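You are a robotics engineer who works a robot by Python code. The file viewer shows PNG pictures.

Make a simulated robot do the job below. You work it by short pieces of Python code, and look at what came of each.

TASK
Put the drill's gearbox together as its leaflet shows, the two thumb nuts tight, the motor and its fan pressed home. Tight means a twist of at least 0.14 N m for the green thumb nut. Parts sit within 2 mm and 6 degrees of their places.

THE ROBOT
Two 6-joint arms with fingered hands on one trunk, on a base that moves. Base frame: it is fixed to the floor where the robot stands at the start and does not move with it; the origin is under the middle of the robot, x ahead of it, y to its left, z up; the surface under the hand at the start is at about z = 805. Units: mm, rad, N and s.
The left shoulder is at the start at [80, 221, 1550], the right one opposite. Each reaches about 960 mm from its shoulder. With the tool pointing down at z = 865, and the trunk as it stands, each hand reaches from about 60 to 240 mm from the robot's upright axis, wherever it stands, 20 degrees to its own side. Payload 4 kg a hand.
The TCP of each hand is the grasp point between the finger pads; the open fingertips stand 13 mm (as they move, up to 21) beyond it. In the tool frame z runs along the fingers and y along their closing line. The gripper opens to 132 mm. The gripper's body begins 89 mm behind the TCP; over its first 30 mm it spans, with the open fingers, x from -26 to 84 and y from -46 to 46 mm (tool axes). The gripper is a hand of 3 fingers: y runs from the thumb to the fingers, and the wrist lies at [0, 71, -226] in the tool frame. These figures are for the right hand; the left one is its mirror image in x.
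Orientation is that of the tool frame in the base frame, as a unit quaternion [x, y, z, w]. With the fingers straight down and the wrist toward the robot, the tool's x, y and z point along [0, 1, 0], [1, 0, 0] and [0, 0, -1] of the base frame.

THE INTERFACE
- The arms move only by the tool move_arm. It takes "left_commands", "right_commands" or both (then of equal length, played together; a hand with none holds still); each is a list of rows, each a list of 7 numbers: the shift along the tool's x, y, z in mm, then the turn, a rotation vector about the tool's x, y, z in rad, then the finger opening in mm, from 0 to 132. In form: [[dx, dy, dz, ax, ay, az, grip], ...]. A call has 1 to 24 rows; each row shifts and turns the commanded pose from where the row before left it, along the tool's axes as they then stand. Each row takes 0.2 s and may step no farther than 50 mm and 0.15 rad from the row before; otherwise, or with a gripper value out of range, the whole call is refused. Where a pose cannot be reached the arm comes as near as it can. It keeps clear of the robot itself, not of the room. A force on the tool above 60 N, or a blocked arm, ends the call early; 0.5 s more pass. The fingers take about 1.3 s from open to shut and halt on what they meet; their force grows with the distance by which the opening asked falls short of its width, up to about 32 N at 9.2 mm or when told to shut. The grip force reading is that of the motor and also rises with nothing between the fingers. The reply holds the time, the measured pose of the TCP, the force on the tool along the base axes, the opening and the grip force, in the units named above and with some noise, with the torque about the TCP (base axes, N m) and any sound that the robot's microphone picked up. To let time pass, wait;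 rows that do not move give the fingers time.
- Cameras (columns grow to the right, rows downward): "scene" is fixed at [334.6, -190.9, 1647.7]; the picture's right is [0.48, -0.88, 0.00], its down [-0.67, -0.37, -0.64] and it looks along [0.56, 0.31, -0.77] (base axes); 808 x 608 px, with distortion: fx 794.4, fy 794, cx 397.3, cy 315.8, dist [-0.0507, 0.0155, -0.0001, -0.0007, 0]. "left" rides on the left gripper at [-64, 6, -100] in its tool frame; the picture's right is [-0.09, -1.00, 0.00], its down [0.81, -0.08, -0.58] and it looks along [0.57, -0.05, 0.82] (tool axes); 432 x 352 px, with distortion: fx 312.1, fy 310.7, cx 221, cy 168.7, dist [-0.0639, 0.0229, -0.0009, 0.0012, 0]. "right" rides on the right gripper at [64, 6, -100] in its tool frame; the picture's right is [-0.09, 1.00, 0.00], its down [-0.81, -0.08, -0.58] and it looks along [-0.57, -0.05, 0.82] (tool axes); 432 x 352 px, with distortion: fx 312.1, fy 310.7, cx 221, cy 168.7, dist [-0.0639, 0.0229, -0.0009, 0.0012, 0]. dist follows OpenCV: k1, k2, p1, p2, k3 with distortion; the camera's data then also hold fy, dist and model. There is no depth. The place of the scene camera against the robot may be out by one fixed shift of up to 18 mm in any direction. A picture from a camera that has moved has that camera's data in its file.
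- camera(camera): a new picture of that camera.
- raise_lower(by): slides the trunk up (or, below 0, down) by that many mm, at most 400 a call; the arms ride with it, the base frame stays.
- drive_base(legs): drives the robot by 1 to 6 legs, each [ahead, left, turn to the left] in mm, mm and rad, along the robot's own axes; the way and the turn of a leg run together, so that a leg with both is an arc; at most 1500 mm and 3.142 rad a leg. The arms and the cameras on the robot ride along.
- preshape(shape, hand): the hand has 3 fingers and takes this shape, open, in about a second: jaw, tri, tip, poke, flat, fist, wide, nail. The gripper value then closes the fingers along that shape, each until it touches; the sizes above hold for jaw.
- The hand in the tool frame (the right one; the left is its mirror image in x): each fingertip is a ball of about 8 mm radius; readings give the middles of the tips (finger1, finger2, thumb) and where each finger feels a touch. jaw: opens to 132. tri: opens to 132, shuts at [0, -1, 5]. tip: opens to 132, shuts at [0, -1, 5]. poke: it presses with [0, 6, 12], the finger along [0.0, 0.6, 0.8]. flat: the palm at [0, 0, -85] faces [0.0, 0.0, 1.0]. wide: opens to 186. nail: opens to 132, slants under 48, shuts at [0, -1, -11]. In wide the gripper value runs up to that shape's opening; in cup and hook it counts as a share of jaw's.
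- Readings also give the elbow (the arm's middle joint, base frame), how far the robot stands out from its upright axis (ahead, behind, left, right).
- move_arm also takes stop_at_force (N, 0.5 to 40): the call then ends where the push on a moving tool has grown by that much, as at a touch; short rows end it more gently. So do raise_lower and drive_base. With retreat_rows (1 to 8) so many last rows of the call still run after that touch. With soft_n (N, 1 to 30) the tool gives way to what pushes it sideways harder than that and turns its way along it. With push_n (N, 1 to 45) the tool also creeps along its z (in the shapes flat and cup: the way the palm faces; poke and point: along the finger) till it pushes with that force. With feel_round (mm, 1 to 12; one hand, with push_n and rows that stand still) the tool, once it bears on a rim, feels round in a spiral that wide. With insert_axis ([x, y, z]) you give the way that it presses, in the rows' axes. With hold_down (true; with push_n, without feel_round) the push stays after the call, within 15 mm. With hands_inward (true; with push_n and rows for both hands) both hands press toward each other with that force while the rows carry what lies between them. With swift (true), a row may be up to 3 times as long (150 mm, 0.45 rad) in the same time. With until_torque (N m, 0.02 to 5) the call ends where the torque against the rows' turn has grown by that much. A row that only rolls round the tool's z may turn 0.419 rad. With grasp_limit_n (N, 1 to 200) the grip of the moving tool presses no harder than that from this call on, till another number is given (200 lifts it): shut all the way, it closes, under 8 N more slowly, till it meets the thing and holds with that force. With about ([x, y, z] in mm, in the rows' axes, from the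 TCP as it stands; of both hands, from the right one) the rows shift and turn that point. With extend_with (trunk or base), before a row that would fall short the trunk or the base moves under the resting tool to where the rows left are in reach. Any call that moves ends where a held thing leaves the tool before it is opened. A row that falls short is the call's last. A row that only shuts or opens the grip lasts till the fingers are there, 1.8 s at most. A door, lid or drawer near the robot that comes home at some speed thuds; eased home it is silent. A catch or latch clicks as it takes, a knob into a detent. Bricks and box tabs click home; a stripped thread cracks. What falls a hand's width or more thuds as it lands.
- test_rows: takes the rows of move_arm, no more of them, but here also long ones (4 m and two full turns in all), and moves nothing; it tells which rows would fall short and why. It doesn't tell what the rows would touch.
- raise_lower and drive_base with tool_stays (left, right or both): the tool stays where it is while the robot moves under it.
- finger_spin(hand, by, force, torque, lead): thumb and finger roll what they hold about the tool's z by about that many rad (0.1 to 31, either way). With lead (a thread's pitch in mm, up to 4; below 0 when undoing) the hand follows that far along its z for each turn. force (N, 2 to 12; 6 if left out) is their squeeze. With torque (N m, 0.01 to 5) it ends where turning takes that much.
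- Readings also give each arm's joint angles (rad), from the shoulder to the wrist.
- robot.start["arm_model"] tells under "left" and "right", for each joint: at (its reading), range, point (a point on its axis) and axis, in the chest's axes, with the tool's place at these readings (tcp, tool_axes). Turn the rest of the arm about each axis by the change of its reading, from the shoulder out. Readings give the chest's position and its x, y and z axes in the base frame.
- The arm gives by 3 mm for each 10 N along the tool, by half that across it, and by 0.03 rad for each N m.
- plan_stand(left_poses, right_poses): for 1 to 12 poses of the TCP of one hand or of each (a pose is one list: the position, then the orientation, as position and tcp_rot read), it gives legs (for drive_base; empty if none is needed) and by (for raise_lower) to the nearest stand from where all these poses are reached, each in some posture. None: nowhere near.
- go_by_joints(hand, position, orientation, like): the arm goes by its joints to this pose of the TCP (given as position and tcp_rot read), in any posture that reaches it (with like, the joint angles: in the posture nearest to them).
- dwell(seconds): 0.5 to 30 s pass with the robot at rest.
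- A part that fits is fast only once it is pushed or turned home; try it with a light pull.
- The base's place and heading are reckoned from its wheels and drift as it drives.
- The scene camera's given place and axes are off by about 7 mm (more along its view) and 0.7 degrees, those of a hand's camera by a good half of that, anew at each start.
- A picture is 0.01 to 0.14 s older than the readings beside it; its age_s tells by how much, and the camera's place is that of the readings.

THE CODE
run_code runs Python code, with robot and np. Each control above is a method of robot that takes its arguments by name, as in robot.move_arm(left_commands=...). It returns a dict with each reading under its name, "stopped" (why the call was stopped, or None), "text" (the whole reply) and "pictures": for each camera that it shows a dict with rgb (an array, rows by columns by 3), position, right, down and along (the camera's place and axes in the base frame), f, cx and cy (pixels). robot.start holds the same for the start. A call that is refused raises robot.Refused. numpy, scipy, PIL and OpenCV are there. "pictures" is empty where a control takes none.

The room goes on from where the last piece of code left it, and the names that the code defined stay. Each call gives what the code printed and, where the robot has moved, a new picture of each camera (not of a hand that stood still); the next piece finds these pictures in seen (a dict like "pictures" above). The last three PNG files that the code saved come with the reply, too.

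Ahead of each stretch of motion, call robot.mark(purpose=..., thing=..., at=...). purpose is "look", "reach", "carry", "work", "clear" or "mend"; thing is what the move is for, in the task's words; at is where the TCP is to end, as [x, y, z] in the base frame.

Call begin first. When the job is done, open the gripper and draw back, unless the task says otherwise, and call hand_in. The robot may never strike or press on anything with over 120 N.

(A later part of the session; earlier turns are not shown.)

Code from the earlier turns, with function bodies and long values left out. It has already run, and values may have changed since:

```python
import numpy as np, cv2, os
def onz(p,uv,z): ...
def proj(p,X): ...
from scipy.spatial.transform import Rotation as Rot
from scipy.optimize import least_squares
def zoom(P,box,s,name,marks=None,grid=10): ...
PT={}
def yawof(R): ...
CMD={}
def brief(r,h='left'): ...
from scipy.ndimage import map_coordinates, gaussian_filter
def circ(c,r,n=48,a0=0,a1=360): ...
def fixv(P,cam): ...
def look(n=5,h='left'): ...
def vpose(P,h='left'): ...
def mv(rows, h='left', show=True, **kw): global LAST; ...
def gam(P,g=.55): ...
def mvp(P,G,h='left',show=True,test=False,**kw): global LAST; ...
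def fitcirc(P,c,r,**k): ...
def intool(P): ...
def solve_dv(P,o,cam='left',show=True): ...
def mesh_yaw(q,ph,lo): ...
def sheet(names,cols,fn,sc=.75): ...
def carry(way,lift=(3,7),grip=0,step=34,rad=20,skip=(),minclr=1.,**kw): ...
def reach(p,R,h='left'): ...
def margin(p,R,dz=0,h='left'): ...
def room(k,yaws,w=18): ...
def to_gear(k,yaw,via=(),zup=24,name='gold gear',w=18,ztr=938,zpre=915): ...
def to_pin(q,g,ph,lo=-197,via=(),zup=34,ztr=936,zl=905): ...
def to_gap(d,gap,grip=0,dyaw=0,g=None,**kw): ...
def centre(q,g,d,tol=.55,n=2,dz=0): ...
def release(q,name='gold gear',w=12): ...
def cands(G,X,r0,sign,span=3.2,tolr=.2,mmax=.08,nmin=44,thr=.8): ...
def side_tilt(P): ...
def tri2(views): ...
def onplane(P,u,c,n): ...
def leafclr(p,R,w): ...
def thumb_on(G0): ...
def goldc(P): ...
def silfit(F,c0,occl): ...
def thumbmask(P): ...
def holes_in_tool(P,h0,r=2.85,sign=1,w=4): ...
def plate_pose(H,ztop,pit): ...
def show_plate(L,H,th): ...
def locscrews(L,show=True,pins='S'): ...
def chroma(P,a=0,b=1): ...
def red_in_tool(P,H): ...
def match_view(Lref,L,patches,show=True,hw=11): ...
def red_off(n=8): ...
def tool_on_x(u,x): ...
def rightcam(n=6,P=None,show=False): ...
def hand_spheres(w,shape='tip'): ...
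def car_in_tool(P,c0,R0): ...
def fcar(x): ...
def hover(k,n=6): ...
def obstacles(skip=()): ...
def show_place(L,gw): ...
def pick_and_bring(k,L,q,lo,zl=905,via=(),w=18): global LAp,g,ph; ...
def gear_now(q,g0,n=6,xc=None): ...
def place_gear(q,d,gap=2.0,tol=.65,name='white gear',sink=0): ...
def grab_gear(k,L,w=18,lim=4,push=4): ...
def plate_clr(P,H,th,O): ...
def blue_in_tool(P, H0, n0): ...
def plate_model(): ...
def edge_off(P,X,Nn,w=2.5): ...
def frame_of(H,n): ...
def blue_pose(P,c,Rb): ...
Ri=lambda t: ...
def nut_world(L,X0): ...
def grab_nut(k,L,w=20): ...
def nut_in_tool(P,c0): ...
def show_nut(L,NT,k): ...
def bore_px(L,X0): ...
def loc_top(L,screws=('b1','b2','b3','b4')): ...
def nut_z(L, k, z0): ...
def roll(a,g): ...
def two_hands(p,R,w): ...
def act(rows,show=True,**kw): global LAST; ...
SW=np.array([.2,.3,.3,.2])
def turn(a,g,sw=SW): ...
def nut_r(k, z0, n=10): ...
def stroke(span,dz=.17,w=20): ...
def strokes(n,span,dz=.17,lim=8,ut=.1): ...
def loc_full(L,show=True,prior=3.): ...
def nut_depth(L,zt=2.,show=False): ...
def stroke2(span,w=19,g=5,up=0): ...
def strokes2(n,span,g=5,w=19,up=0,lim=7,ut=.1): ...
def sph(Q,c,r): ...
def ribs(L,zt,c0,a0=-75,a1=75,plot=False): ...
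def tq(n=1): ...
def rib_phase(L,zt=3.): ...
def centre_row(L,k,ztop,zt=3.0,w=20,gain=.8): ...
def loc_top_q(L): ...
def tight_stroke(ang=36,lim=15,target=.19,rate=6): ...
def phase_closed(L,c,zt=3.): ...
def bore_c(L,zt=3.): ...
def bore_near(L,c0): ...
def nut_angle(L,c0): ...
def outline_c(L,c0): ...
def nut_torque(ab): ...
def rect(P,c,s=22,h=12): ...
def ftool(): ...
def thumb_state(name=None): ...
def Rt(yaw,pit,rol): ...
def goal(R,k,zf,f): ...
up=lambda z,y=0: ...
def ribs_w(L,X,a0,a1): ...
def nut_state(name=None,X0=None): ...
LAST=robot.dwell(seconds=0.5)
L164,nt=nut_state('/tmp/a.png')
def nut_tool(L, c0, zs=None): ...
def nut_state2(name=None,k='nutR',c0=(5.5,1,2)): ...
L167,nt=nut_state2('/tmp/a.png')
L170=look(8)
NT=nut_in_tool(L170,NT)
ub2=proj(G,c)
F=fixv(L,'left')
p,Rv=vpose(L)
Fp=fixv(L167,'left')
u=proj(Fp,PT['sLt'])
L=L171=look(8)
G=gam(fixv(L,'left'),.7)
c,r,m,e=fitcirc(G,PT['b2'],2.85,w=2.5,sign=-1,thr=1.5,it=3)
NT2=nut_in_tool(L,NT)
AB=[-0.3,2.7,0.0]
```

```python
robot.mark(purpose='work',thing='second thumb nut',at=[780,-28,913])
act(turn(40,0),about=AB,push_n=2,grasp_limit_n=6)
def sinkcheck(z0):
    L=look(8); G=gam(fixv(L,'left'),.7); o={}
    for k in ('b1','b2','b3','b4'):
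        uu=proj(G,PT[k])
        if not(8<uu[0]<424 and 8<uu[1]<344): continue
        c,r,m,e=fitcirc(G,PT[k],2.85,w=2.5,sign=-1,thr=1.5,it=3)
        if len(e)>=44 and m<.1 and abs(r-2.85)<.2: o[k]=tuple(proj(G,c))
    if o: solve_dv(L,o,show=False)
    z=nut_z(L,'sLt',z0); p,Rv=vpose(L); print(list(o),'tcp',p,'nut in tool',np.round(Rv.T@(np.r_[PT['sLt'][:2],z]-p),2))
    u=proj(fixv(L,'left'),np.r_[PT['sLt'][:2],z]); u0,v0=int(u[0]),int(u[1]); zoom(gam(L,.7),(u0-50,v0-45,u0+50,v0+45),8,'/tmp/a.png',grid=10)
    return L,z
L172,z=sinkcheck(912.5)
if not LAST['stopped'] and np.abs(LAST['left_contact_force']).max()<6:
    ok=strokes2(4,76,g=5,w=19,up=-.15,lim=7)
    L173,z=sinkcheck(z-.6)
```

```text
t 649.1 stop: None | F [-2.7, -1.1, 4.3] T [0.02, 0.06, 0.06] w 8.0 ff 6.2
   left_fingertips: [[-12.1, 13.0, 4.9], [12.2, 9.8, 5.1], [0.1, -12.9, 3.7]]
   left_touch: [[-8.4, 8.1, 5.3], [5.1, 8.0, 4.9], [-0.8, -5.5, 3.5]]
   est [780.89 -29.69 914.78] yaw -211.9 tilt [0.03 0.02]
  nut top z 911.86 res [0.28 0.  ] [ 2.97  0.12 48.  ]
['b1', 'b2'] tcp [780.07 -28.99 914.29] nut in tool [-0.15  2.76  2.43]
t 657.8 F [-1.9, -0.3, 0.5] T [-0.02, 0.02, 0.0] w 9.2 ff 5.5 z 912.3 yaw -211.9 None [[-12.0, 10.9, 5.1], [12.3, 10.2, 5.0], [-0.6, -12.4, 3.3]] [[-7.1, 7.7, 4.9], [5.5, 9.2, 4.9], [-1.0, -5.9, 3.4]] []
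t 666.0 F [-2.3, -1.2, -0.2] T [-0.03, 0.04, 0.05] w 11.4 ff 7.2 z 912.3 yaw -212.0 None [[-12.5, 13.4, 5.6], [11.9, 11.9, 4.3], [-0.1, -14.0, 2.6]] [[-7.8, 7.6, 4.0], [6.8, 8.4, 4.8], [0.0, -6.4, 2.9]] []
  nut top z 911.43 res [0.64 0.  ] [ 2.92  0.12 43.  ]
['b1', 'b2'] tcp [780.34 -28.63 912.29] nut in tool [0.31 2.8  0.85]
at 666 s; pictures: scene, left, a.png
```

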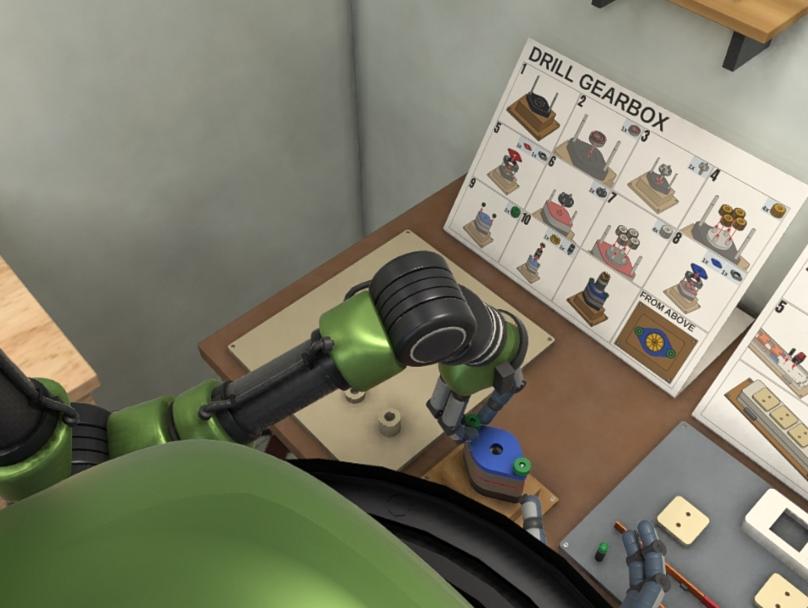

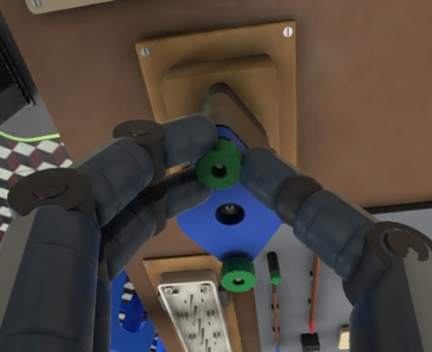

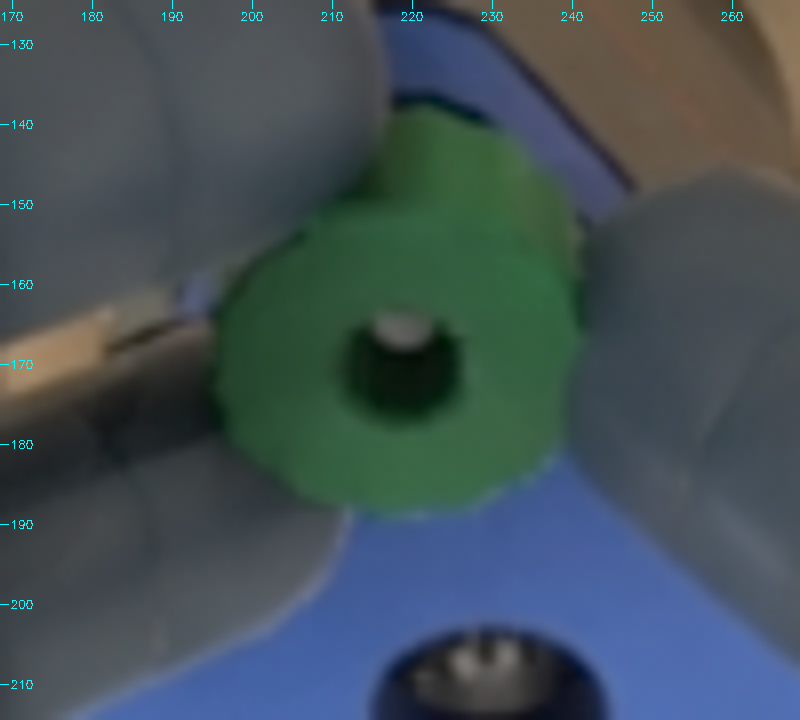

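```python
ok=strokes2(8,76,g=5,w=19,up=0,lim=7)
L174,z=sinkcheck(z-1.3)
```

```text
t 674.3 F [0.4, 2.4, 0.1] T [-0.04, 0.0, 0.01] w 10.9 ff 7.2 z 912.4 yaw -212.1 None [[-12.4, 12.2, 5.1], [12.4, 12.8, 4.3], [-0.6, -12.4, 4.1]] [[-6.7, 9.0, 4.0], [8.2, 8.2, 3.4], [-0.1, -6.4, 3.8]] []
t 682.6 F [-1.4, 0.4, 0.2] T [-0.01, 0.04, 0.01] w 10.6 ff 6.9 z 913.5 yaw -211.9 None [[-11.4, 13.2, 4.6], [11.9, 13.5, 5.1], [-0.4, -12.1, 3.4]] [[-5.4, 9.7, 5.8], [6.5, 8.6, 5.3], [0.7, -5.5, 2.4]] []
t 690.7 F [-0.1, -2.4, -0.1] T [0.01, 0.0, 0.0] w 8.8 ff 6.9 z 912.9 yaw -211.8 None [[-11.3, 10.9, 4.3], [11.7, 9.6, 3.5], [-0.4, -12.1, 3.4]] [[-7.9, 7.4, 4.6], [5.8, 7.8, 4.3], [-1.4, -5.2, 2.9]] []
t 698.8 F [-1.6, -1.6, -0.2] T [-0.03, -0.01, 0.02] w 10.9 ff 7.4 z 913.3 yaw -211.9 None [[-11.9, 12.7, 4.6], [11.7, 12.0, 5.4], [0.1, -13.1, 3.5]] [[-6.7, 8.2, 6.0], [5.7, 9.1, 4.9], [-1.4, -5.7, 2.8]] []
  nut top z 910.47 res [-0.17 -0.  ] [ 2.93  0.1  38.  ]
['b2'] tcp [780.42 -28.92 912.97] nut in tool [0.1  3.03 2.49]
at 699 s; pictures: scene, a.png
```

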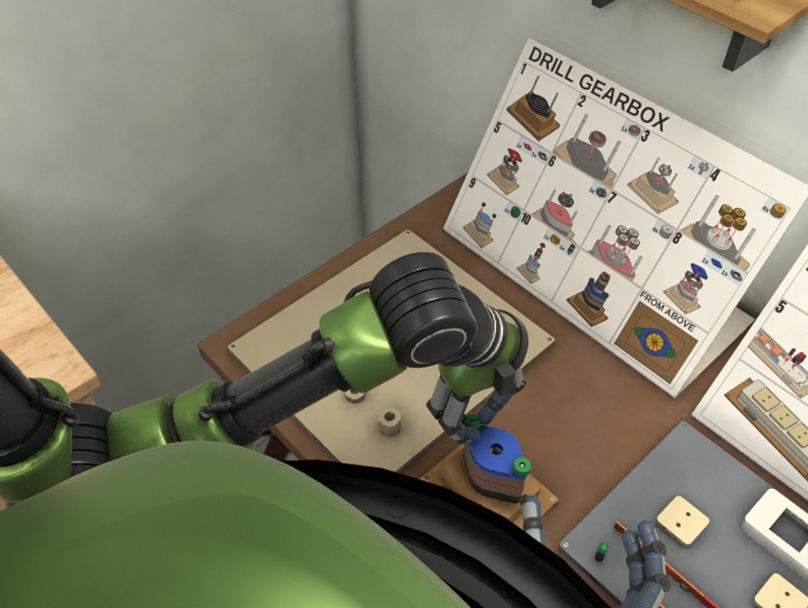

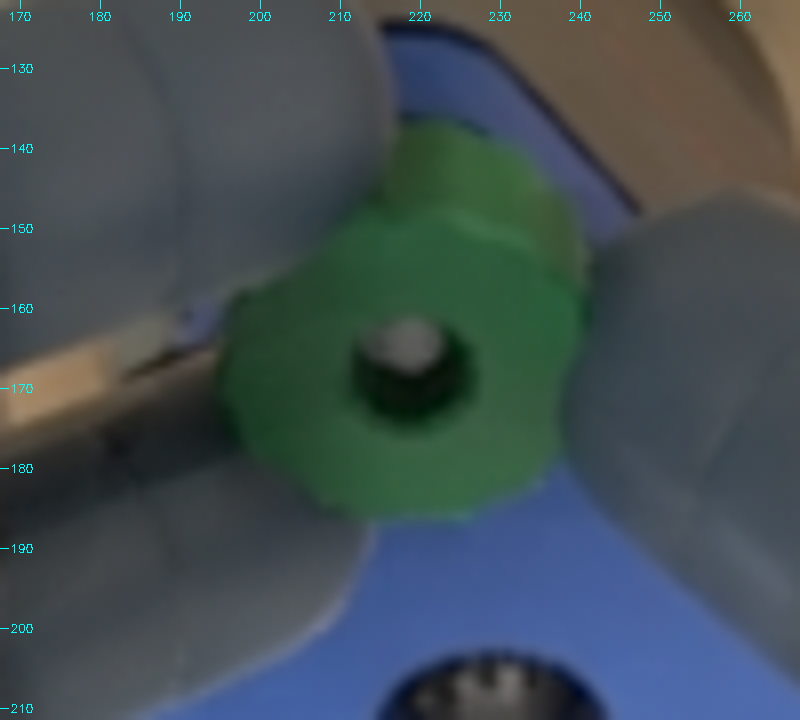

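```python
def feel_stroke(span=76,lim=9,ut=.06,g=3.5):
    act([roll(0,19)]+turn(-span,19)+[roll(0,19),roll(0,g)],about=AB,grasp_limit_n=lim,show=False); T0=LAST['left_ft_torque'][2]; y0=yawof(CMD['left'][1])
    r=act(turn(span,g,[.1,.15,.17,.18,.17,.14,.09]),about=AB,until_torque=ut,show=False)
    print('t',r['clock'],'T0',T0,'F',r['left_contact_force'],'T',r['left_ft_torque'],'w',r['left_width'],'ff',r['left_finger_force'],'z %.1f'%CMD['left'][0][2],'yaw %.1f -> %.1f'%(y0,yawof(CMD['left'][1])),r['stopped'],r['left_fingertips'])
    return r
for i in range(7):
    r=feel_stroke()
    if r['stopped'] or r['left_ft_torque'][2]>.05 or np.abs(r['left_contact_force']).max()>7 or r['left_width']<6: break
L175,z=sinkcheck(909.6)
```

```text
t 704.7 T0 0.01 F [-0.6, -3.2, -0.3] T [-0.06, -0.02, 0.07] w 11.9 ff 8.2 z 912.9 yaw -136.1 -> -212.1 None [[-12.8, 12.0, 4.8], [11.5, 11.3, 3.8], [0.2, -13.3, 2.2]]
  nut top z 910.11 res [ 0.62 -0.  ] [ 2.93  0.15 37.  ]
['b1', 'b2'] tcp [780.06 -28.52 912.58] nut in tool [0.25 2.52 2.46]
at 705 s; pictures: scene, a.png
```

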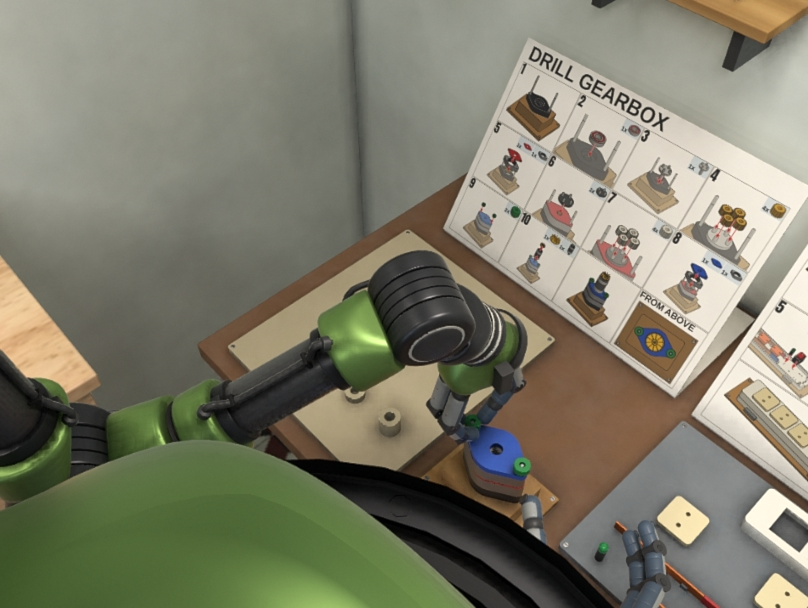

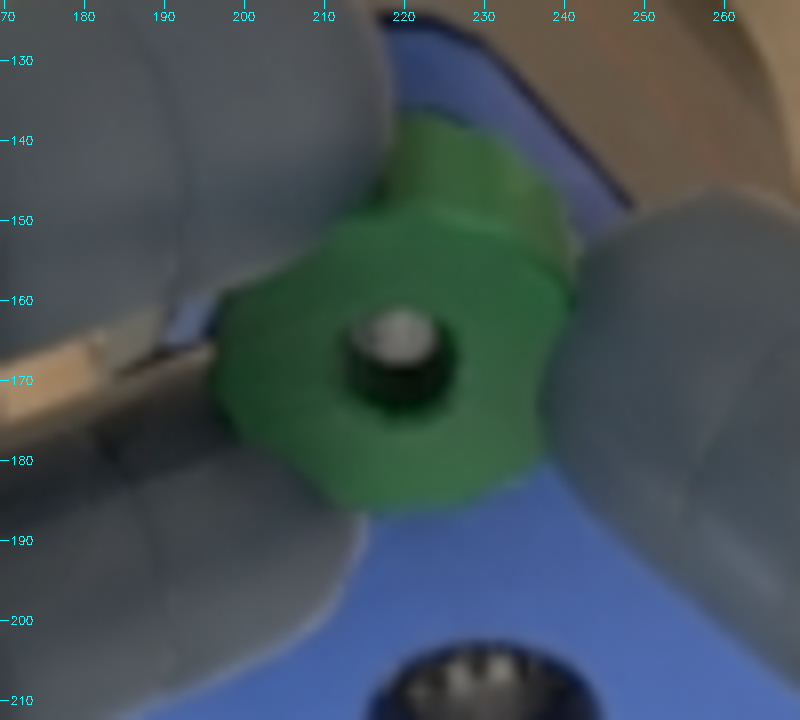

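```python
def twist(n=3,ab=None):
    global LAST
    out=[]
    for i in range(n):
        LAST=robot.dwell(seconds=0.5); R=CMD['left'][1]; r=R@np.array(AB if ab is None else ab)/1000; F=np.array(LAST['left_mean force']); out.append(LAST['left_ft_torque'][2]-np.cross(r,F)[2])
    print('  twist',np.round(out,3),'mean %.3f'%np.mean(out),'F',F,'w',LAST['left_width'],'ff',LAST['left_finger_force'],LAST['left_fingertips'],LAST.get('left_touch'),'t',LAST['clock']); return float(np.mean(out))
twist(3); print([k for k in LAST if 'left' in k])
```

```text
twist [-0.01  0.02  0.01] mean 0.009 F [-0.51 -2.93  0.2 ] w 11.7 ff 9.1 [[-12.8, 12.0, 4.8], [11.5, 11.3, 3.8], [0.2, -13.3, 2.2]] [[-7.0, 8.2, 5.2], [5.9, 9.4, 3.9], [-1.2, -6.1, 2.9]] t 706.2
['left_position', 'left_tcp_rot', 'left_contact_force', 'left_mean force', 'left_ft_torque', 'left_width', 'left_finger_force', 'left_shape', 'left_fingertips', 'left_touch', 'left_joint angles', 'left_elbow', 'trunk travel left (down, up)']
at 706 s; pictures: scene
```

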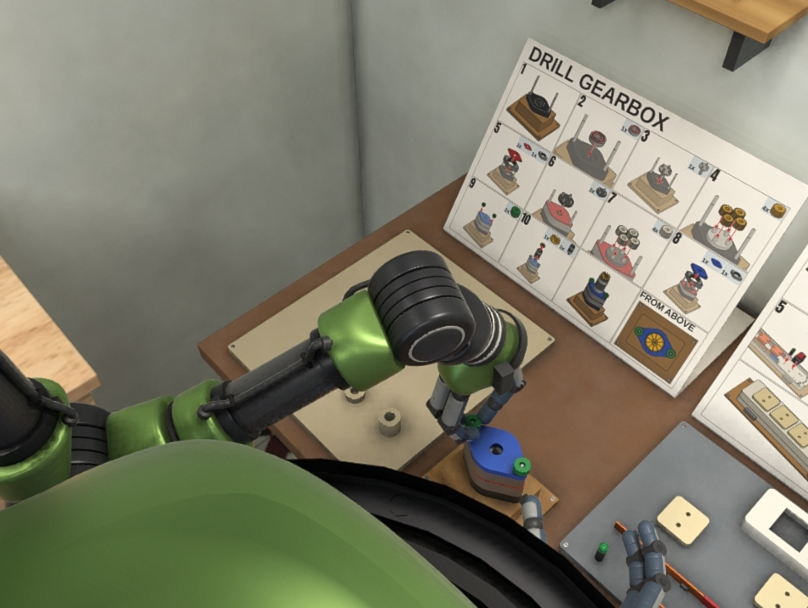

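```python
def nang(zt=2.5,c0=(0.2,2.6)):
    L=look(6)
    try:
        c,r,m=nut_tool(L,[c0[0],c0[1],zt]); a=phase_closed(L,c,zt)
    except Exception as e: a=None; c=None
    return a,c,L
def feel_stroke(span=65,lim=9,ut=.06,g=3.5,sw=(.1,.18,.22,.22,.18,.1)):
    act([roll(0,19)]+turn(-span,19)+[roll(0,19),roll(0,g)],about=AB,grasp_limit_n=lim,show=False); T0=LAST['left_ft_torque'][2]; y0=yawof(CMD['left'][1]); a0,c0,La=nang()
    r=act(turn(span,g,sw),about=AB,until_torque=ut,show=False); a1,c1,Lb=nang(); y1=yawof(CMD['left'][1])
    slip=None if not(a0 and a1) else ((y0-y1)-(a1[1]-a0[1])+8)%(360/14)-8
    print('t',r['clock'],'T0',T0,'F',r['left_contact_force'],'T',r['left_ft_torque'],'w',r['left_width'],'ff',r['left_finger_force'],'z %.1f'%CMD['left'][0][2],'yaw %.1f -> %.1f'%(y0,y1),r['stopped'],r['left_fingertips'],'ang',a0,a1,'slip',slip)
    return r,slip,La,Lb
for i in range(6):
    r,slip,La,Lb=feel_stroke()
    if r['stopped'] or r['left_ft_torque'][2]>.05 or np.abs(r['left_contact_force']).max()>7 or r['left_width']<6 or slip is None or abs(slip)>6: break
L176,z=sinkcheck(909.6)
```

```text
t 711.2 T0 -0.02 F [0.3, 0.2, -0.2] T [0.02, -0.01, 0.03] w 9.6 ff 8.7 z 913.1 yaw -147.0 -> -212.0 None [[-12.0, 11.4, 4.6], [11.6, 13.0, 5.5], [0.2, -11.8, 3.2]] ang (0.092, 8.3, 92) (0.068, 12.1, 92) slip 9.789873800956087
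  nut top z 909.96 res [0.87 0.01] [ 3.01  0.08 38.  ]
['b1', 'b2'] tcp [781.19 -27.52 912.97] nut in tool [1.68 2.93 3.02]
at 711 s; pictures: scene, a.png
```

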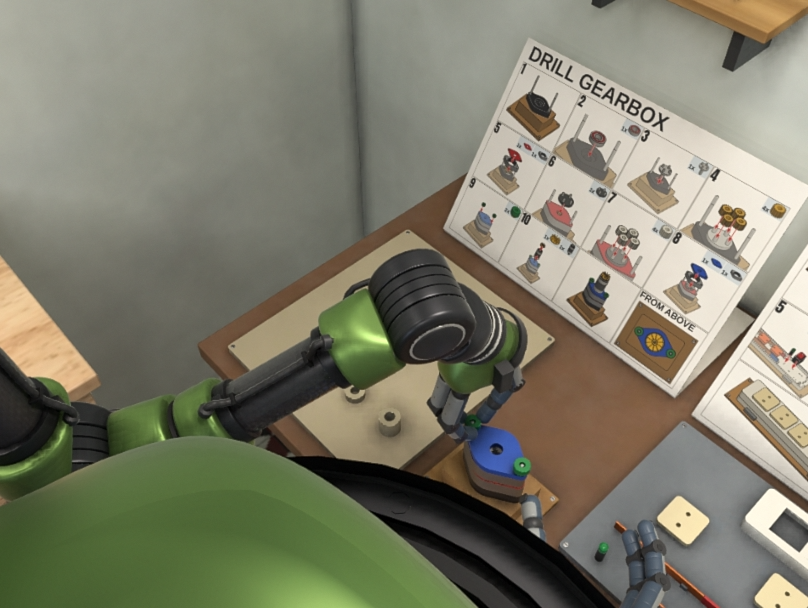

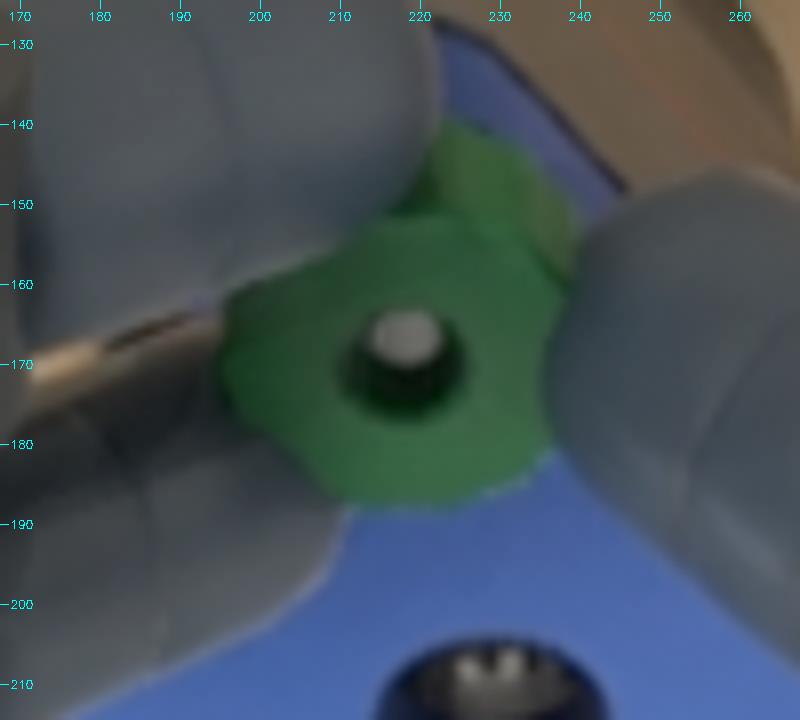

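```python
for i in range(7):
    r,slip,La,Lb=feel_stroke(span=76)
    if r['stopped'] or r['left_ft_torque'][2]>.06 or np.abs(r['left_contact_force']).max()>7 or r['left_width']<6 or r['left_fingertips'][1][1]<7.5: break
L177,z=sinkcheck(909.4)
```

```text
t 716.6 T0 0.01 F [0.4, -2.4, -0.3] T [-0.01, -0.02, 0.02] w 10.7 ff 8.7 z 912.8 yaw -136.0 -> -212.1 None [[-12.0, 11.0, 3.8], [11.6, 12.2, 5.3], [0.2, -11.8, 3.2]] ang (0.085, 11.4, 92) (0.103, 4.5, 88) slip 5.837693005836165
t 721.7 T0 0.01 F [0.2, -1.4, 1.1] T [0.01, -0.02, 0.0] w 10.4 ff 6.0 z 912.6 yaw -136.3 -> -212.1 None [[-12.1, 11.3, 5.1], [12.6, 13.4, 5.6], [0.2, -11.8, 3.2]] ang (0.094, 4.2, 92) (0.08, 25.3, 92) slip 3.2004128501158746
t 727.2 T0 -0.02 F [-0.5, -1.5, 0.4] T [0.01, -0.01, 0.02] w 11.2 ff 8.7 z 912.5 yaw -135.9 -> -212.0 None [[-11.2, 12.4, 5.3], [11.9, 12.2, 4.5], [-0.3, -13.2, 4.0]] ang (0.085, 25.4, 92) (0.068, 19.0, 92) slip 5.326778205207454
t 732.3 T0 0.04 F [1.5, -3.2, -0.8] T [0.02, -0.02, 0.02] w 6.7 ff 9.3 z 912.8 yaw -135.9 -> -212.2 None [[-12.4, 10.4, 5.0], [12.4, 10.8, 5.1], [0.7, -12.3, 3.7]] ang (0.089, 15.8, 86) (0.105, 8.7, 71) slip 6.281858503118222
t 737.6 T0 0.02 F [0.2, -0.3, -0.5] T [0.0, 0.02, 0.03] w 10.3 ff 5.8 z 912.9 yaw -136.1 -> -212.1 None [[-12.3, 12.0, 5.2], [11.9, 13.2, 4.4], [0.0, -12.5, 3.5]] ang (0.104, 8.5, 92) (0.097, 3.6, 92) slip 3.7337953173961793
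t 743.1 T0 -0.02 F [1.4, -3.5, 0.6] T [-0.03, -0.01, 0.06] w 6.7 ff 8.9 z 912.0 yaw -136.0 -> -212.1 None [[-12.1, 7.3, 3.4], [11.6, 8.1, 3.7], [0.0, -9.7, 3.1]] ang (0.109, 2.8, 92) (0.096, 10.9, 36) slip 16.604080952839425
t 748.2 T0 -0.01 F [-1.5, -3.2, 0.7] T [-0.01, 0.02, 0.06] w 9.4 ff 9.0 z 912.2 yaw -136.2 -> -211.9 None [[-11.8, 11.7, 5.2], [12.6, 9.5, 5.0], [-0.2, -12.3, 3.0]] ang (0.08, 8.7, 92) (0.105, 3.0, 92) slip 4.255356250981983
  nut top z 908.69 res [0.45 0.  ] [ 3.09  0.1  36.  ]
['b1', 'b2'] tcp [780.57 -28.56 912.21] nut in tool [0.48 2.98 3.5 ]
at 748 s; pictures: scene, a.png
```

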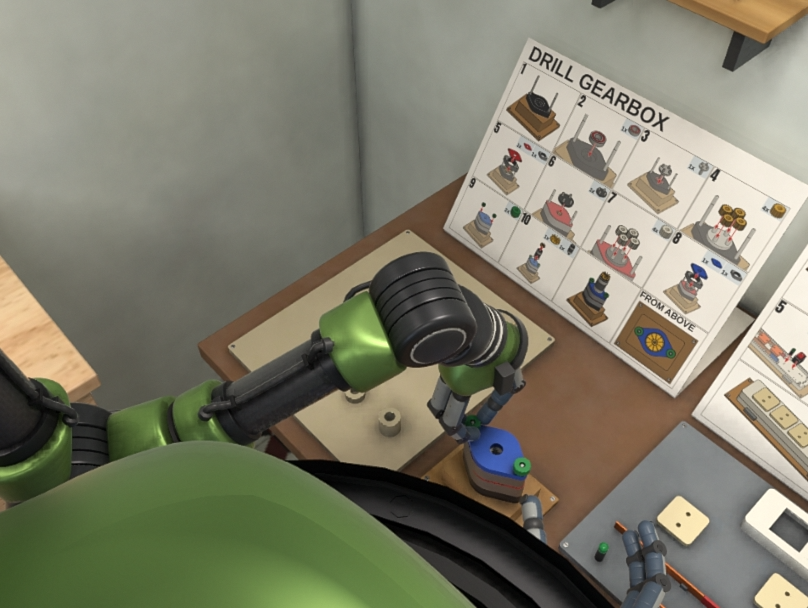

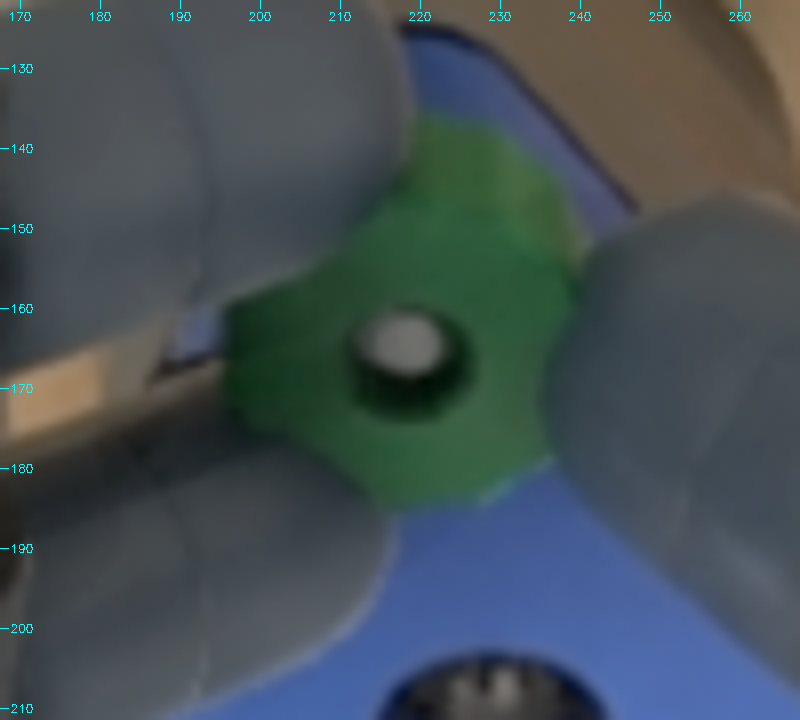

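```python
twist(4); a,c,L178=nang(3.2); print(a,c)
```

```text
twist [0.02 0.05 0.05 0.01] mean 0.034 F [-0.47 -4.2  -0.05] w 9.4 ff 9.3 [[-11.8, 11.7, 5.2], [12.6, 9.5, 5.0], [-0.2, -12.3, 3.0]] [[-7.8, 8.7, 4.9], [6.7, 8.9, 5.0], [-0.4, -5.8, 3.0]] t 750.2
(0.091, 2.2, 92) [0.06 3.24 3.2 ]
at 750 s; pictures: scene
```

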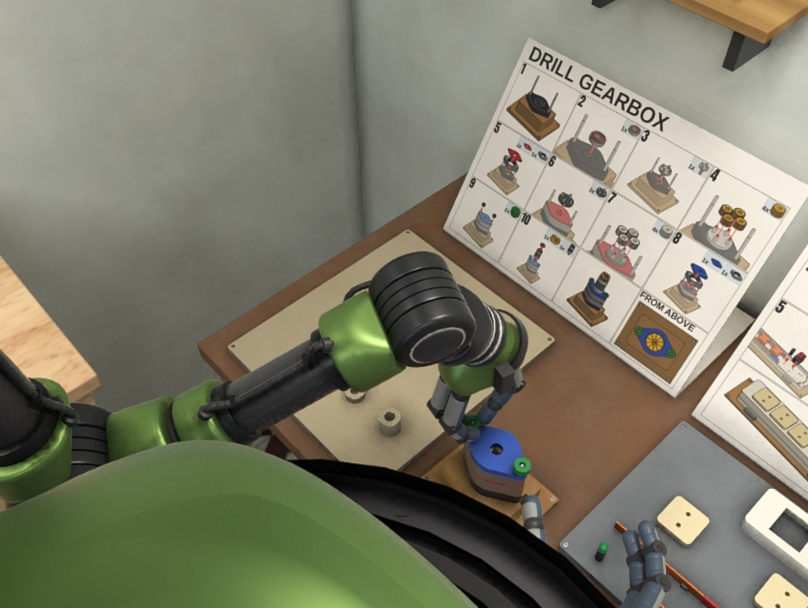

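```python
PT['nutL']=np.array([777.8,-27.2,909.0]); KN='nutL'
def pose_n(yaw,pit,rol,nt,k=None):
    R=Rt(yaw,pit,rol); return (PT[k or KN]-R@np.array(nt,float)+OFF,R)
def nut_angle(L,k=None):
    # rib angle from whatever parts of the top outline are free of the fingers
    k=k or KN; T=intool(L); p,Rv=vpose(L); X=PT[k]; nt=Rv.T@(X-p); c,r,m=nut_tool(L,nt)
    if m>.25 or np.linalg.norm(c-nt)>3: c=nt
    Xw=p+Rv@c; F=fixv(L,'left'); g=F['rgb'].astype(float); gr=gaussian_filter(g[...,1]-(g[...,0]+g[...,2])/2,.5); rs=np.arange(7.3,10.2,.05); yw=yawof(Rv); tw=p+L['tips']@Rv.T
    secs=[(np.arange(-44,-2,1.5),0),(np.arange(66,114,1.5),0),(np.arange(185,235,1.5),9)]; rows=[];y=[]
    for j,(A,z) in enumerate(secs):
        for a in A:
            w=np.radians(yw+90-a); uv=proj(F,np.c_[Xw[0]+rs*np.cos(w),Xw[1]+rs*np.sin(w),np.full(len(rs),Xw[2]-z)]); v=map_coordinates(gr,[uv[:,1],uv[:,0]],order=3); lo,hi=v[-6:].mean(),v[:6].mean()
            if hi-lo>10:
                e=np.zeros(8); e[2*j]=1; e[2*j+1]=np.radians(a-A.mean()); e[6:]=np.cos(14*w),np.sin(14*w); rows.append(e); y.append(rs[0]+.05*np.clip((v-lo)/(hi-lo),0,1).sum())
    if len(y)<20: return None,c
    q=least_squares(lambda q:np.array(rows)@q-np.array(y),np.r_[8.6,0,8.6,0,8.6,0,0,0],loss='soft_l1',f_scale=.08).x
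    return (round(float(np.hypot(q[6],q[7])),3),round(float((-np.degrees(np.arctan2(q[7],q[6]))/14)%(360/14)),1),len(y)),c
def state(name=None,k=None):
    k=k or KN; L=look(6); G=gam(fixv(L,'left'),.7); o={}
    for b in ('b1','b2','b3','b4'):
        uu=proj(G,PT[b])
        if not(8<uu[0]<424 and 8<uu[1]<344): continue
        c,r,m,e=fitcirc(G,PT[b],2.85,w=2.5,sign=-1,thr=1.5,it=3)
        if len(e)>=44 and m<.1 and abs(r-2.85)<.2: o[b]=tuple(proj(G,c))
    if o: solve_dv(L,o,show=False)
    p,Rv=vpose(L); nt=Rv.T@(PT[k]-p); c,r,m=nut_tool(L,nt)
    if m<.2 and abs(r-3.05)<.3 and np.linalg.norm(c-nt)<2.5: o[k]=tuple(proj(intool(L),c)); solve_dv(L,o,show=False)
    p,Rv=vpose(L); X=PT[k]; nt=Rv.T@(X-p); tw=p+L['tips']@Rv.T; a,c=nut_angle(L,k); L['nt']=nt; L['ang']=a
    print(' ',list(o),'yaw %.1f'%yawof(Rv),'nut',np.round(nt,1),'depth',np.round(X[2]-tw[:,2],1),'d',np.round(np.linalg.norm(tw[:,:2]-X[:2],axis=1),1),'z %.1f/%.1f'%(p[2],L['rd'][2]),'Ftool',np.round(Rv.T@np.array(LAST['left_contact_force']),1),'cw angle',a)
    if name:
        u=proj(fixv(L,'left'),X); u0,v0=int(u[0]),int(u[1]); zoom(gam(L,.7),(u0-60,v0-55,min(432,u0+60),v0+55),7,name,grid=10)
    return L
L179=state()
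p,Rv=vpose(L179); OFF=CMD['left'][0]-p; print(OFF)
Fw=np.array(LAST['left_mean force']); CMD['left']=(CMD['left'][0]-np.r_[Fw[:2]*.3,0],CMD['left'][1])
nt0=np.array([1.0,2.6,L179['nt'][2]]); nt1=np.array([1.0,2.6,L179['nt'][2]-1.0])
P=[pose_n(-212,0,0,nt0)]+[pose_n(-212+66*s,-7*s,0,nt0+(nt1-nt0)*s) for s in (.1,.3,.5,.7,.9,1)]
P=[P[0]]
for s in (.04,.12,.22,.33,.44,.56,.67,.78,.88,.96,1): P.append(pose_n(-212+66*s,-7*s,0,nt0+(nt1-nt0)*s))
robot.mark(purpose='work',thing='second thumb nut',at=[float(x) for x in P[-1][0]])
mvp(P,19,test=True,grasp_limit_n=14)
L180=state('/tmp/a.png')
```

```text
['b1', 'b2', 'nutL'] yaw -212.0 nut [0.3 3.2 2.7] depth [2.6 2.3 0.2] d [14.8 13.8 15.5] z 911.7/912.2 Ftool [ 4.  -1.5 -0.2] cw angle (0.082, 15.1, 94)
[ 0.44 -0.26  0.54]
t 753.9 stop: None | F [0.6, -0.2, -0.1] T [0.04, 0.01, -0.01] w 21.0 ff 0.0
   left_fingertips: [[-11.8, 17.0, 4.7], [12.7, 16.5, 5.5], [-0.1, -18.9, 3.6]]
   est [780.24 -25.43 911.97] moved [-0.87  3.35 -0.26] cmd [779.99 -25.07 910.9 ] yaw -146.47 tilt [-5.85 -3.6 ]
  ['b2', 'nutL'] yaw -146.5 nut [0.7 2.3 1.8] depth [1.  2.  4.3] d [19.5 18.8 20.9] z 910.5/911.9 Ftool [ 0.5 -0.4  0.1] cw angle (0.079, 15.8, 94)
at 754 s; pictures: scene, left, a.png
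```

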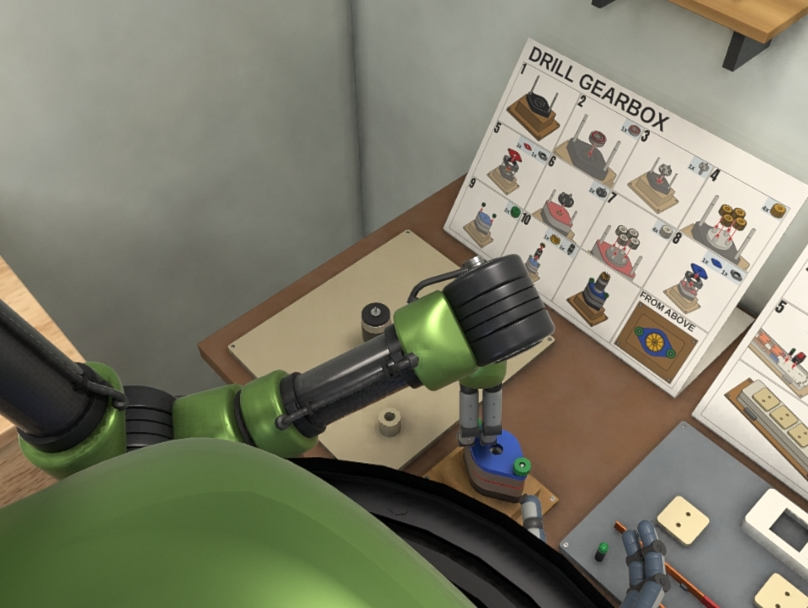

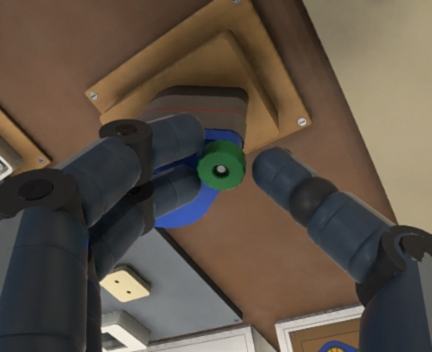

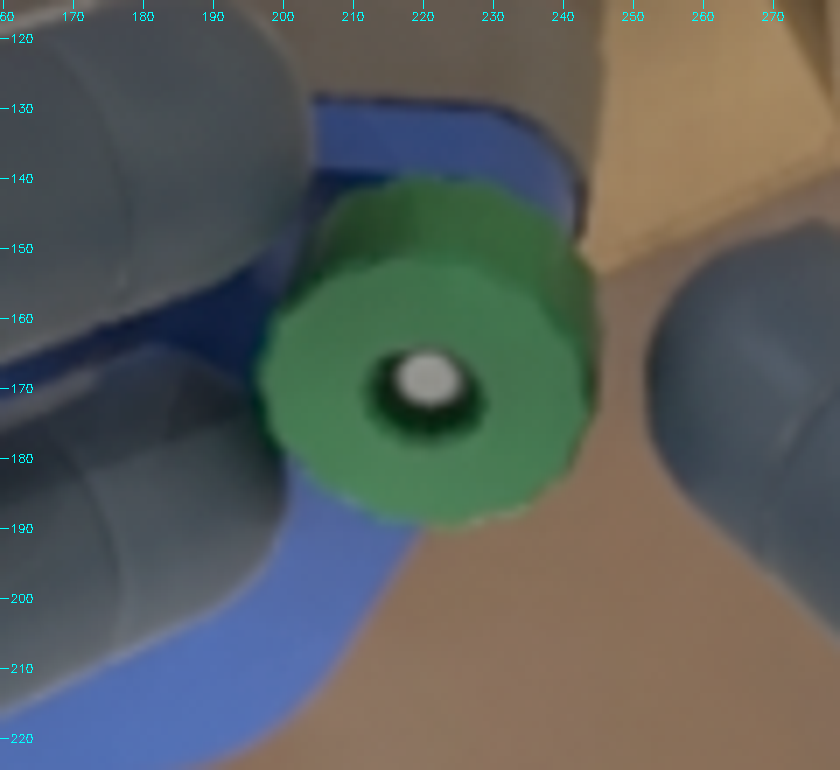

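```python
nt1=nt1-[0,0,.8]
mvp([pose_n(-146,-7,0,nt1)]*4,[19,0,0,0],grasp_limit_n=14,show=False); brief(LAST); L=state(); LOG=[]
yaw=-146
def step_to(y1,nt,pit=-7,rol=0,rate=7,**kw):
    global yaw
    n=int(np.ceil(abs(y1-yaw)/rate)); P=[pose_n(yaw+(y1-yaw)*(i+1)/n,pit,rol,nt) for i in range(n)]
    mvp(P,0,show=False,**kw); yaw=y1 if not LAST['stopped'] else yawof(CMD['left'][1]); r=LAST
    print('t',r['clock'],r['stopped'],'F',r['left_contact_force'],'T',r['left_ft_torque'],'w',r['left_width'],'ff',r['left_finger_force'],r['left_fingertips'])
for y1 in (-162,-178,-194):
    if LAST['left_fingertips'][1][1]<5 or LAST['left_fingertips'][0][1]<5 or np.abs(LAST['left_contact_force']).max()>9: break
    step_to(y1,nt1); t0=LAST['left_ft_torque'][2]; tw=twist(2,ab=nt1*[1,1,0]); L=state('/tmp/a.png'); LOG.append((y1,t0,tw,L['ang']))
print(LOG)
```

```text
t 755.5 stop: None | F [3.9, 1.3, -0.3] T [-0.01, -0.01, 0.05] w 7.0 ff 13.7
   left_mean force: [3.44, 1.59, -0.32]
   left_fingertips: [[-11.8, 3.7, 2.6], [12.0, 7.2, 3.1], [0.3, -10.6, 1.7]]
   left_touch: [[-7.9, 4.0, 2.7], [9.1, 5.9, 3.3], [0.5, -6.1, 3.1]]
  ['b2', 'b4', 'nutL'] yaw -146.4 nut [1.2 3.4 1.1] depth [1.4 1.6 2.3] d [13.  11.5 13.9] z 909.7/910.3 Ftool [ 1.1 -4.  -0.2] cw angle (0.139, 7.0, 38)
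[]
at 756 s; pictures: scene, left
```

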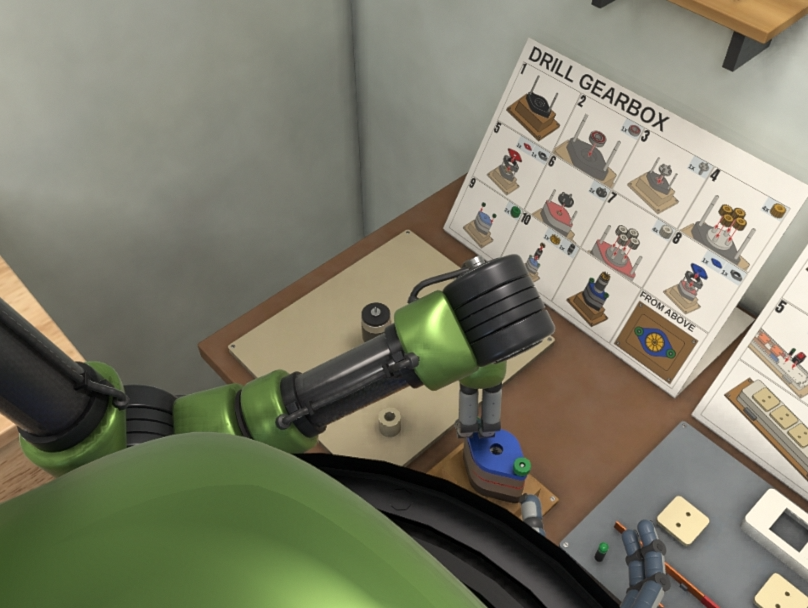

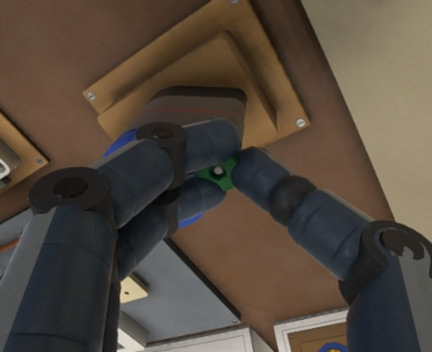

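```python
nt2=np.array([-5.0,1.6,1.9]); PIT,ROL=-5,4
p0,R0=CMD['left']; p1,R1=pose_n(-148,PIT,ROL,nt2); rv=Rot.from_matrix(R1@R0.T).as_rotvec()
P=[(p0+[0,0,.8],R0),(p0+[0,0,1],R0)]+[(p0+(p1-p0)*a+[0,0,z],Rot.from_rotvec(rv*a).as_matrix()@R0) for a,z in ((.3,.7),(.7,.3),(1,0),(1,0))]
mvp(P,23,test=True,grasp_limit_n=17); yaw=-148
L181=state('/tmp/a.png')
```

```text
t 758.2 stop: None | F [-0.2, 0.2, -0.5] T [0.01, 0.0, -0.01] w 22.6 ff 0.1
   left_fingertips: [[-12.5, 19.3, 4.8], [11.9, 20.0, 5.1], [-0.1, -21.7, 4.5]]
   est [781.73 -30.65 912.08] moved [ 0.6  -6.09  1.79] cmd [782.33 -30.63 911.63] yaw -148.23 tilt [-2.32 -5.57]
  ['b2', 'b4', 'nutL'] yaw -148.2 nut [-5.5  1.3  2.7] depth [ 0.9 -0.4  3.4] d [19.4 25.7 23.4] z 912.0/912.8 Ftool [-0.3  0.   0.5] cw angle (0.078, 15.2, 94)
at 758 s; pictures: scene, left, a.png
```

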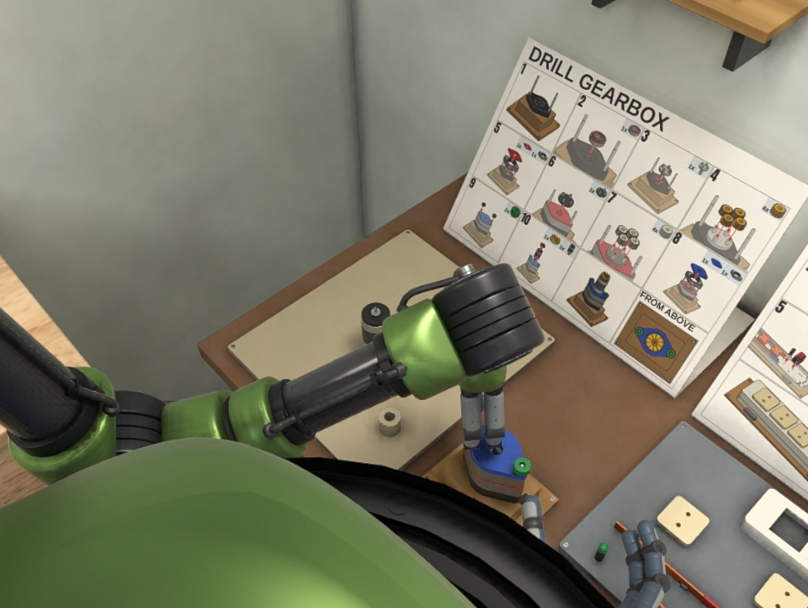

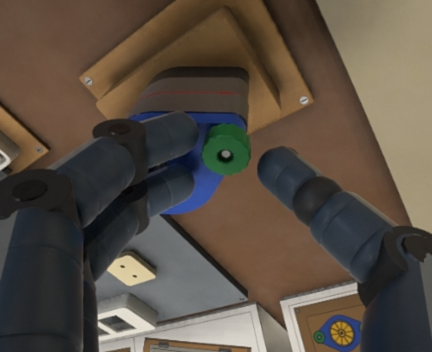

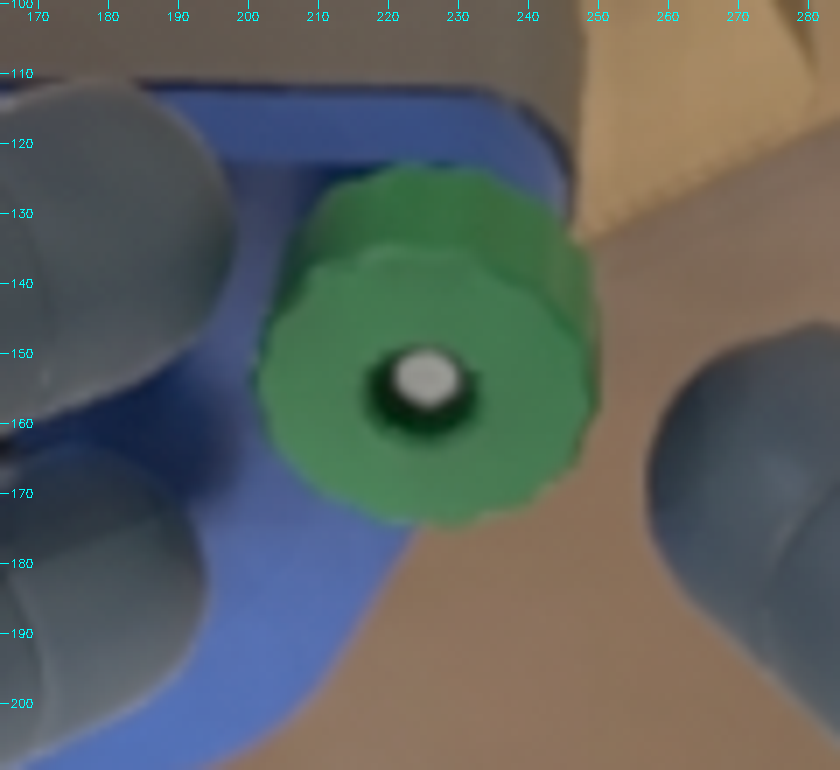

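```python
nt2=np.array([-4.6,1.9,0.6])
mvp([pose_n(-148,PIT,ROL,nt2)]*4,[23,0,0,0],grasp_limit_n=17,show=False); brief(LAST); L182=L=state('/tmp/a.png'); LOG=[]
def sane(L):
    t=L['tips']; return -8<L['nt'][0]<-2.5 and t[0][1]-L['nt'][1]>7 and L['nt'][1]-t[2][1]>10 and np.abs(LAST['left_contact_force']).max()<10
if sane(L):
    step_to(-162,nt2,PIT,ROL); t0=LAST['left_ft_torque'][2]; tw=twist(2,ab=L['nt']*[1,1,0]); L183=L=state('/tmp/b.png'); LOG.append((yaw,t0,tw,L['ang']))
```

```text
t 760.0 stop: None | F [5.2, 18.7, 9.2] T [0.5, 0.01, -0.14] w 2.3 ff 16.9
   left_mean force: [1.52, 6.19, 5.72]
   left_fingertips: [[-11.8, 10.8, 6.1], [11.5, -5.2, -0.8], [0.0, -4.4, 1.1]]
  ['b2', 'nutL'] yaw -148.0 nut [-2.   6.2  2.3] depth [ 4.  -2.8 -0.4] d [10.8 17.7 10.9] z 910.8/913.2 Ftool [-12.5 -13.5 -11.1] cw angle (0.065, 0.3, 52)
at 760 s; pictures: scene, left, a.png
```

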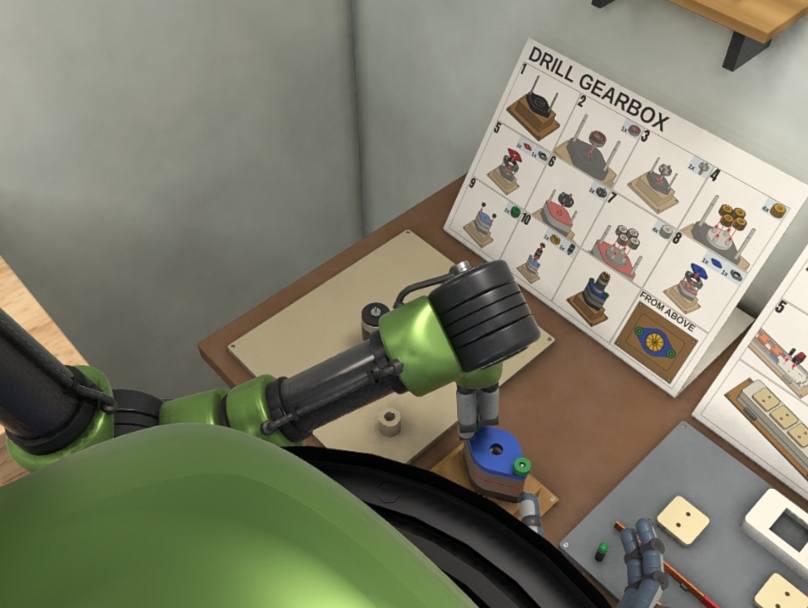

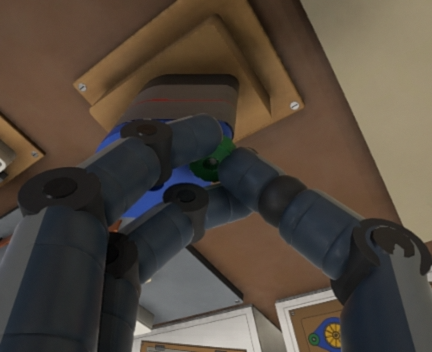

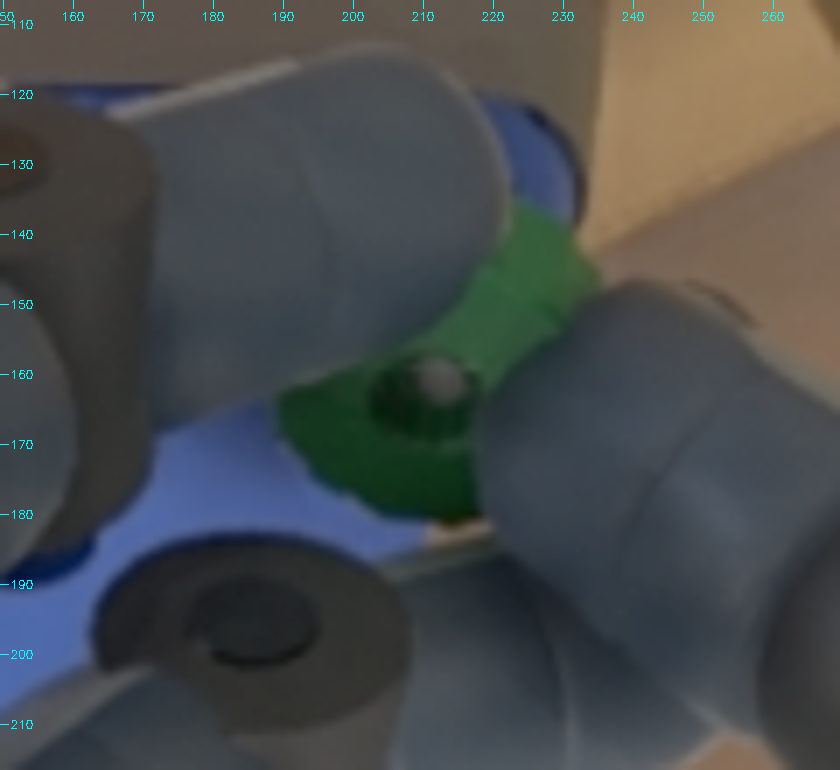

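```python
twist(2,ab=[-2,6,0]); brief(LAST); L183=L=state('/tmp/a.png')
```

```text
twist [0.01 0.04] mean 0.022 F [ 3.09 16.16  2.42] w 0.8 ff 16.8 [[-11.6, 4.1, 4.0], [12.4, -6.5, -0.9], [0.4, -6.4, 1.5]] [[-7.4, 10.7, 4.0], [6.0, -0.2, 0.5], [-0.7, -3.6, 1.5]] t 761.1
t 761.1 stop: None | F [3.7, 16.0, 2.2] T [-0.02, -0.03, -0.06] w 0.8 ff 16.8
   left_mean force: [3.09, 16.16, 2.42]
   left_fingertips: [[-11.6, 4.1, 4.0], [12.4, -6.5, -0.9], [0.4, -6.4, 1.5]]
   left_touch: [[-7.4, 10.7, 4.0], [6.0, -0.2, 0.5], [-0.7, -3.6, 1.5]]
  ['b2', 'nutL'] yaw -148.2 nut [-0.7  6.6  0.1] depth [ 4.7 -0.6  2.4] d [10.8 18.6 12.9] z 908.6/911.1 Ftool [-11.4 -11.4  -3.8] cw angle None
at 761 s; pictures: scene, a.png
```

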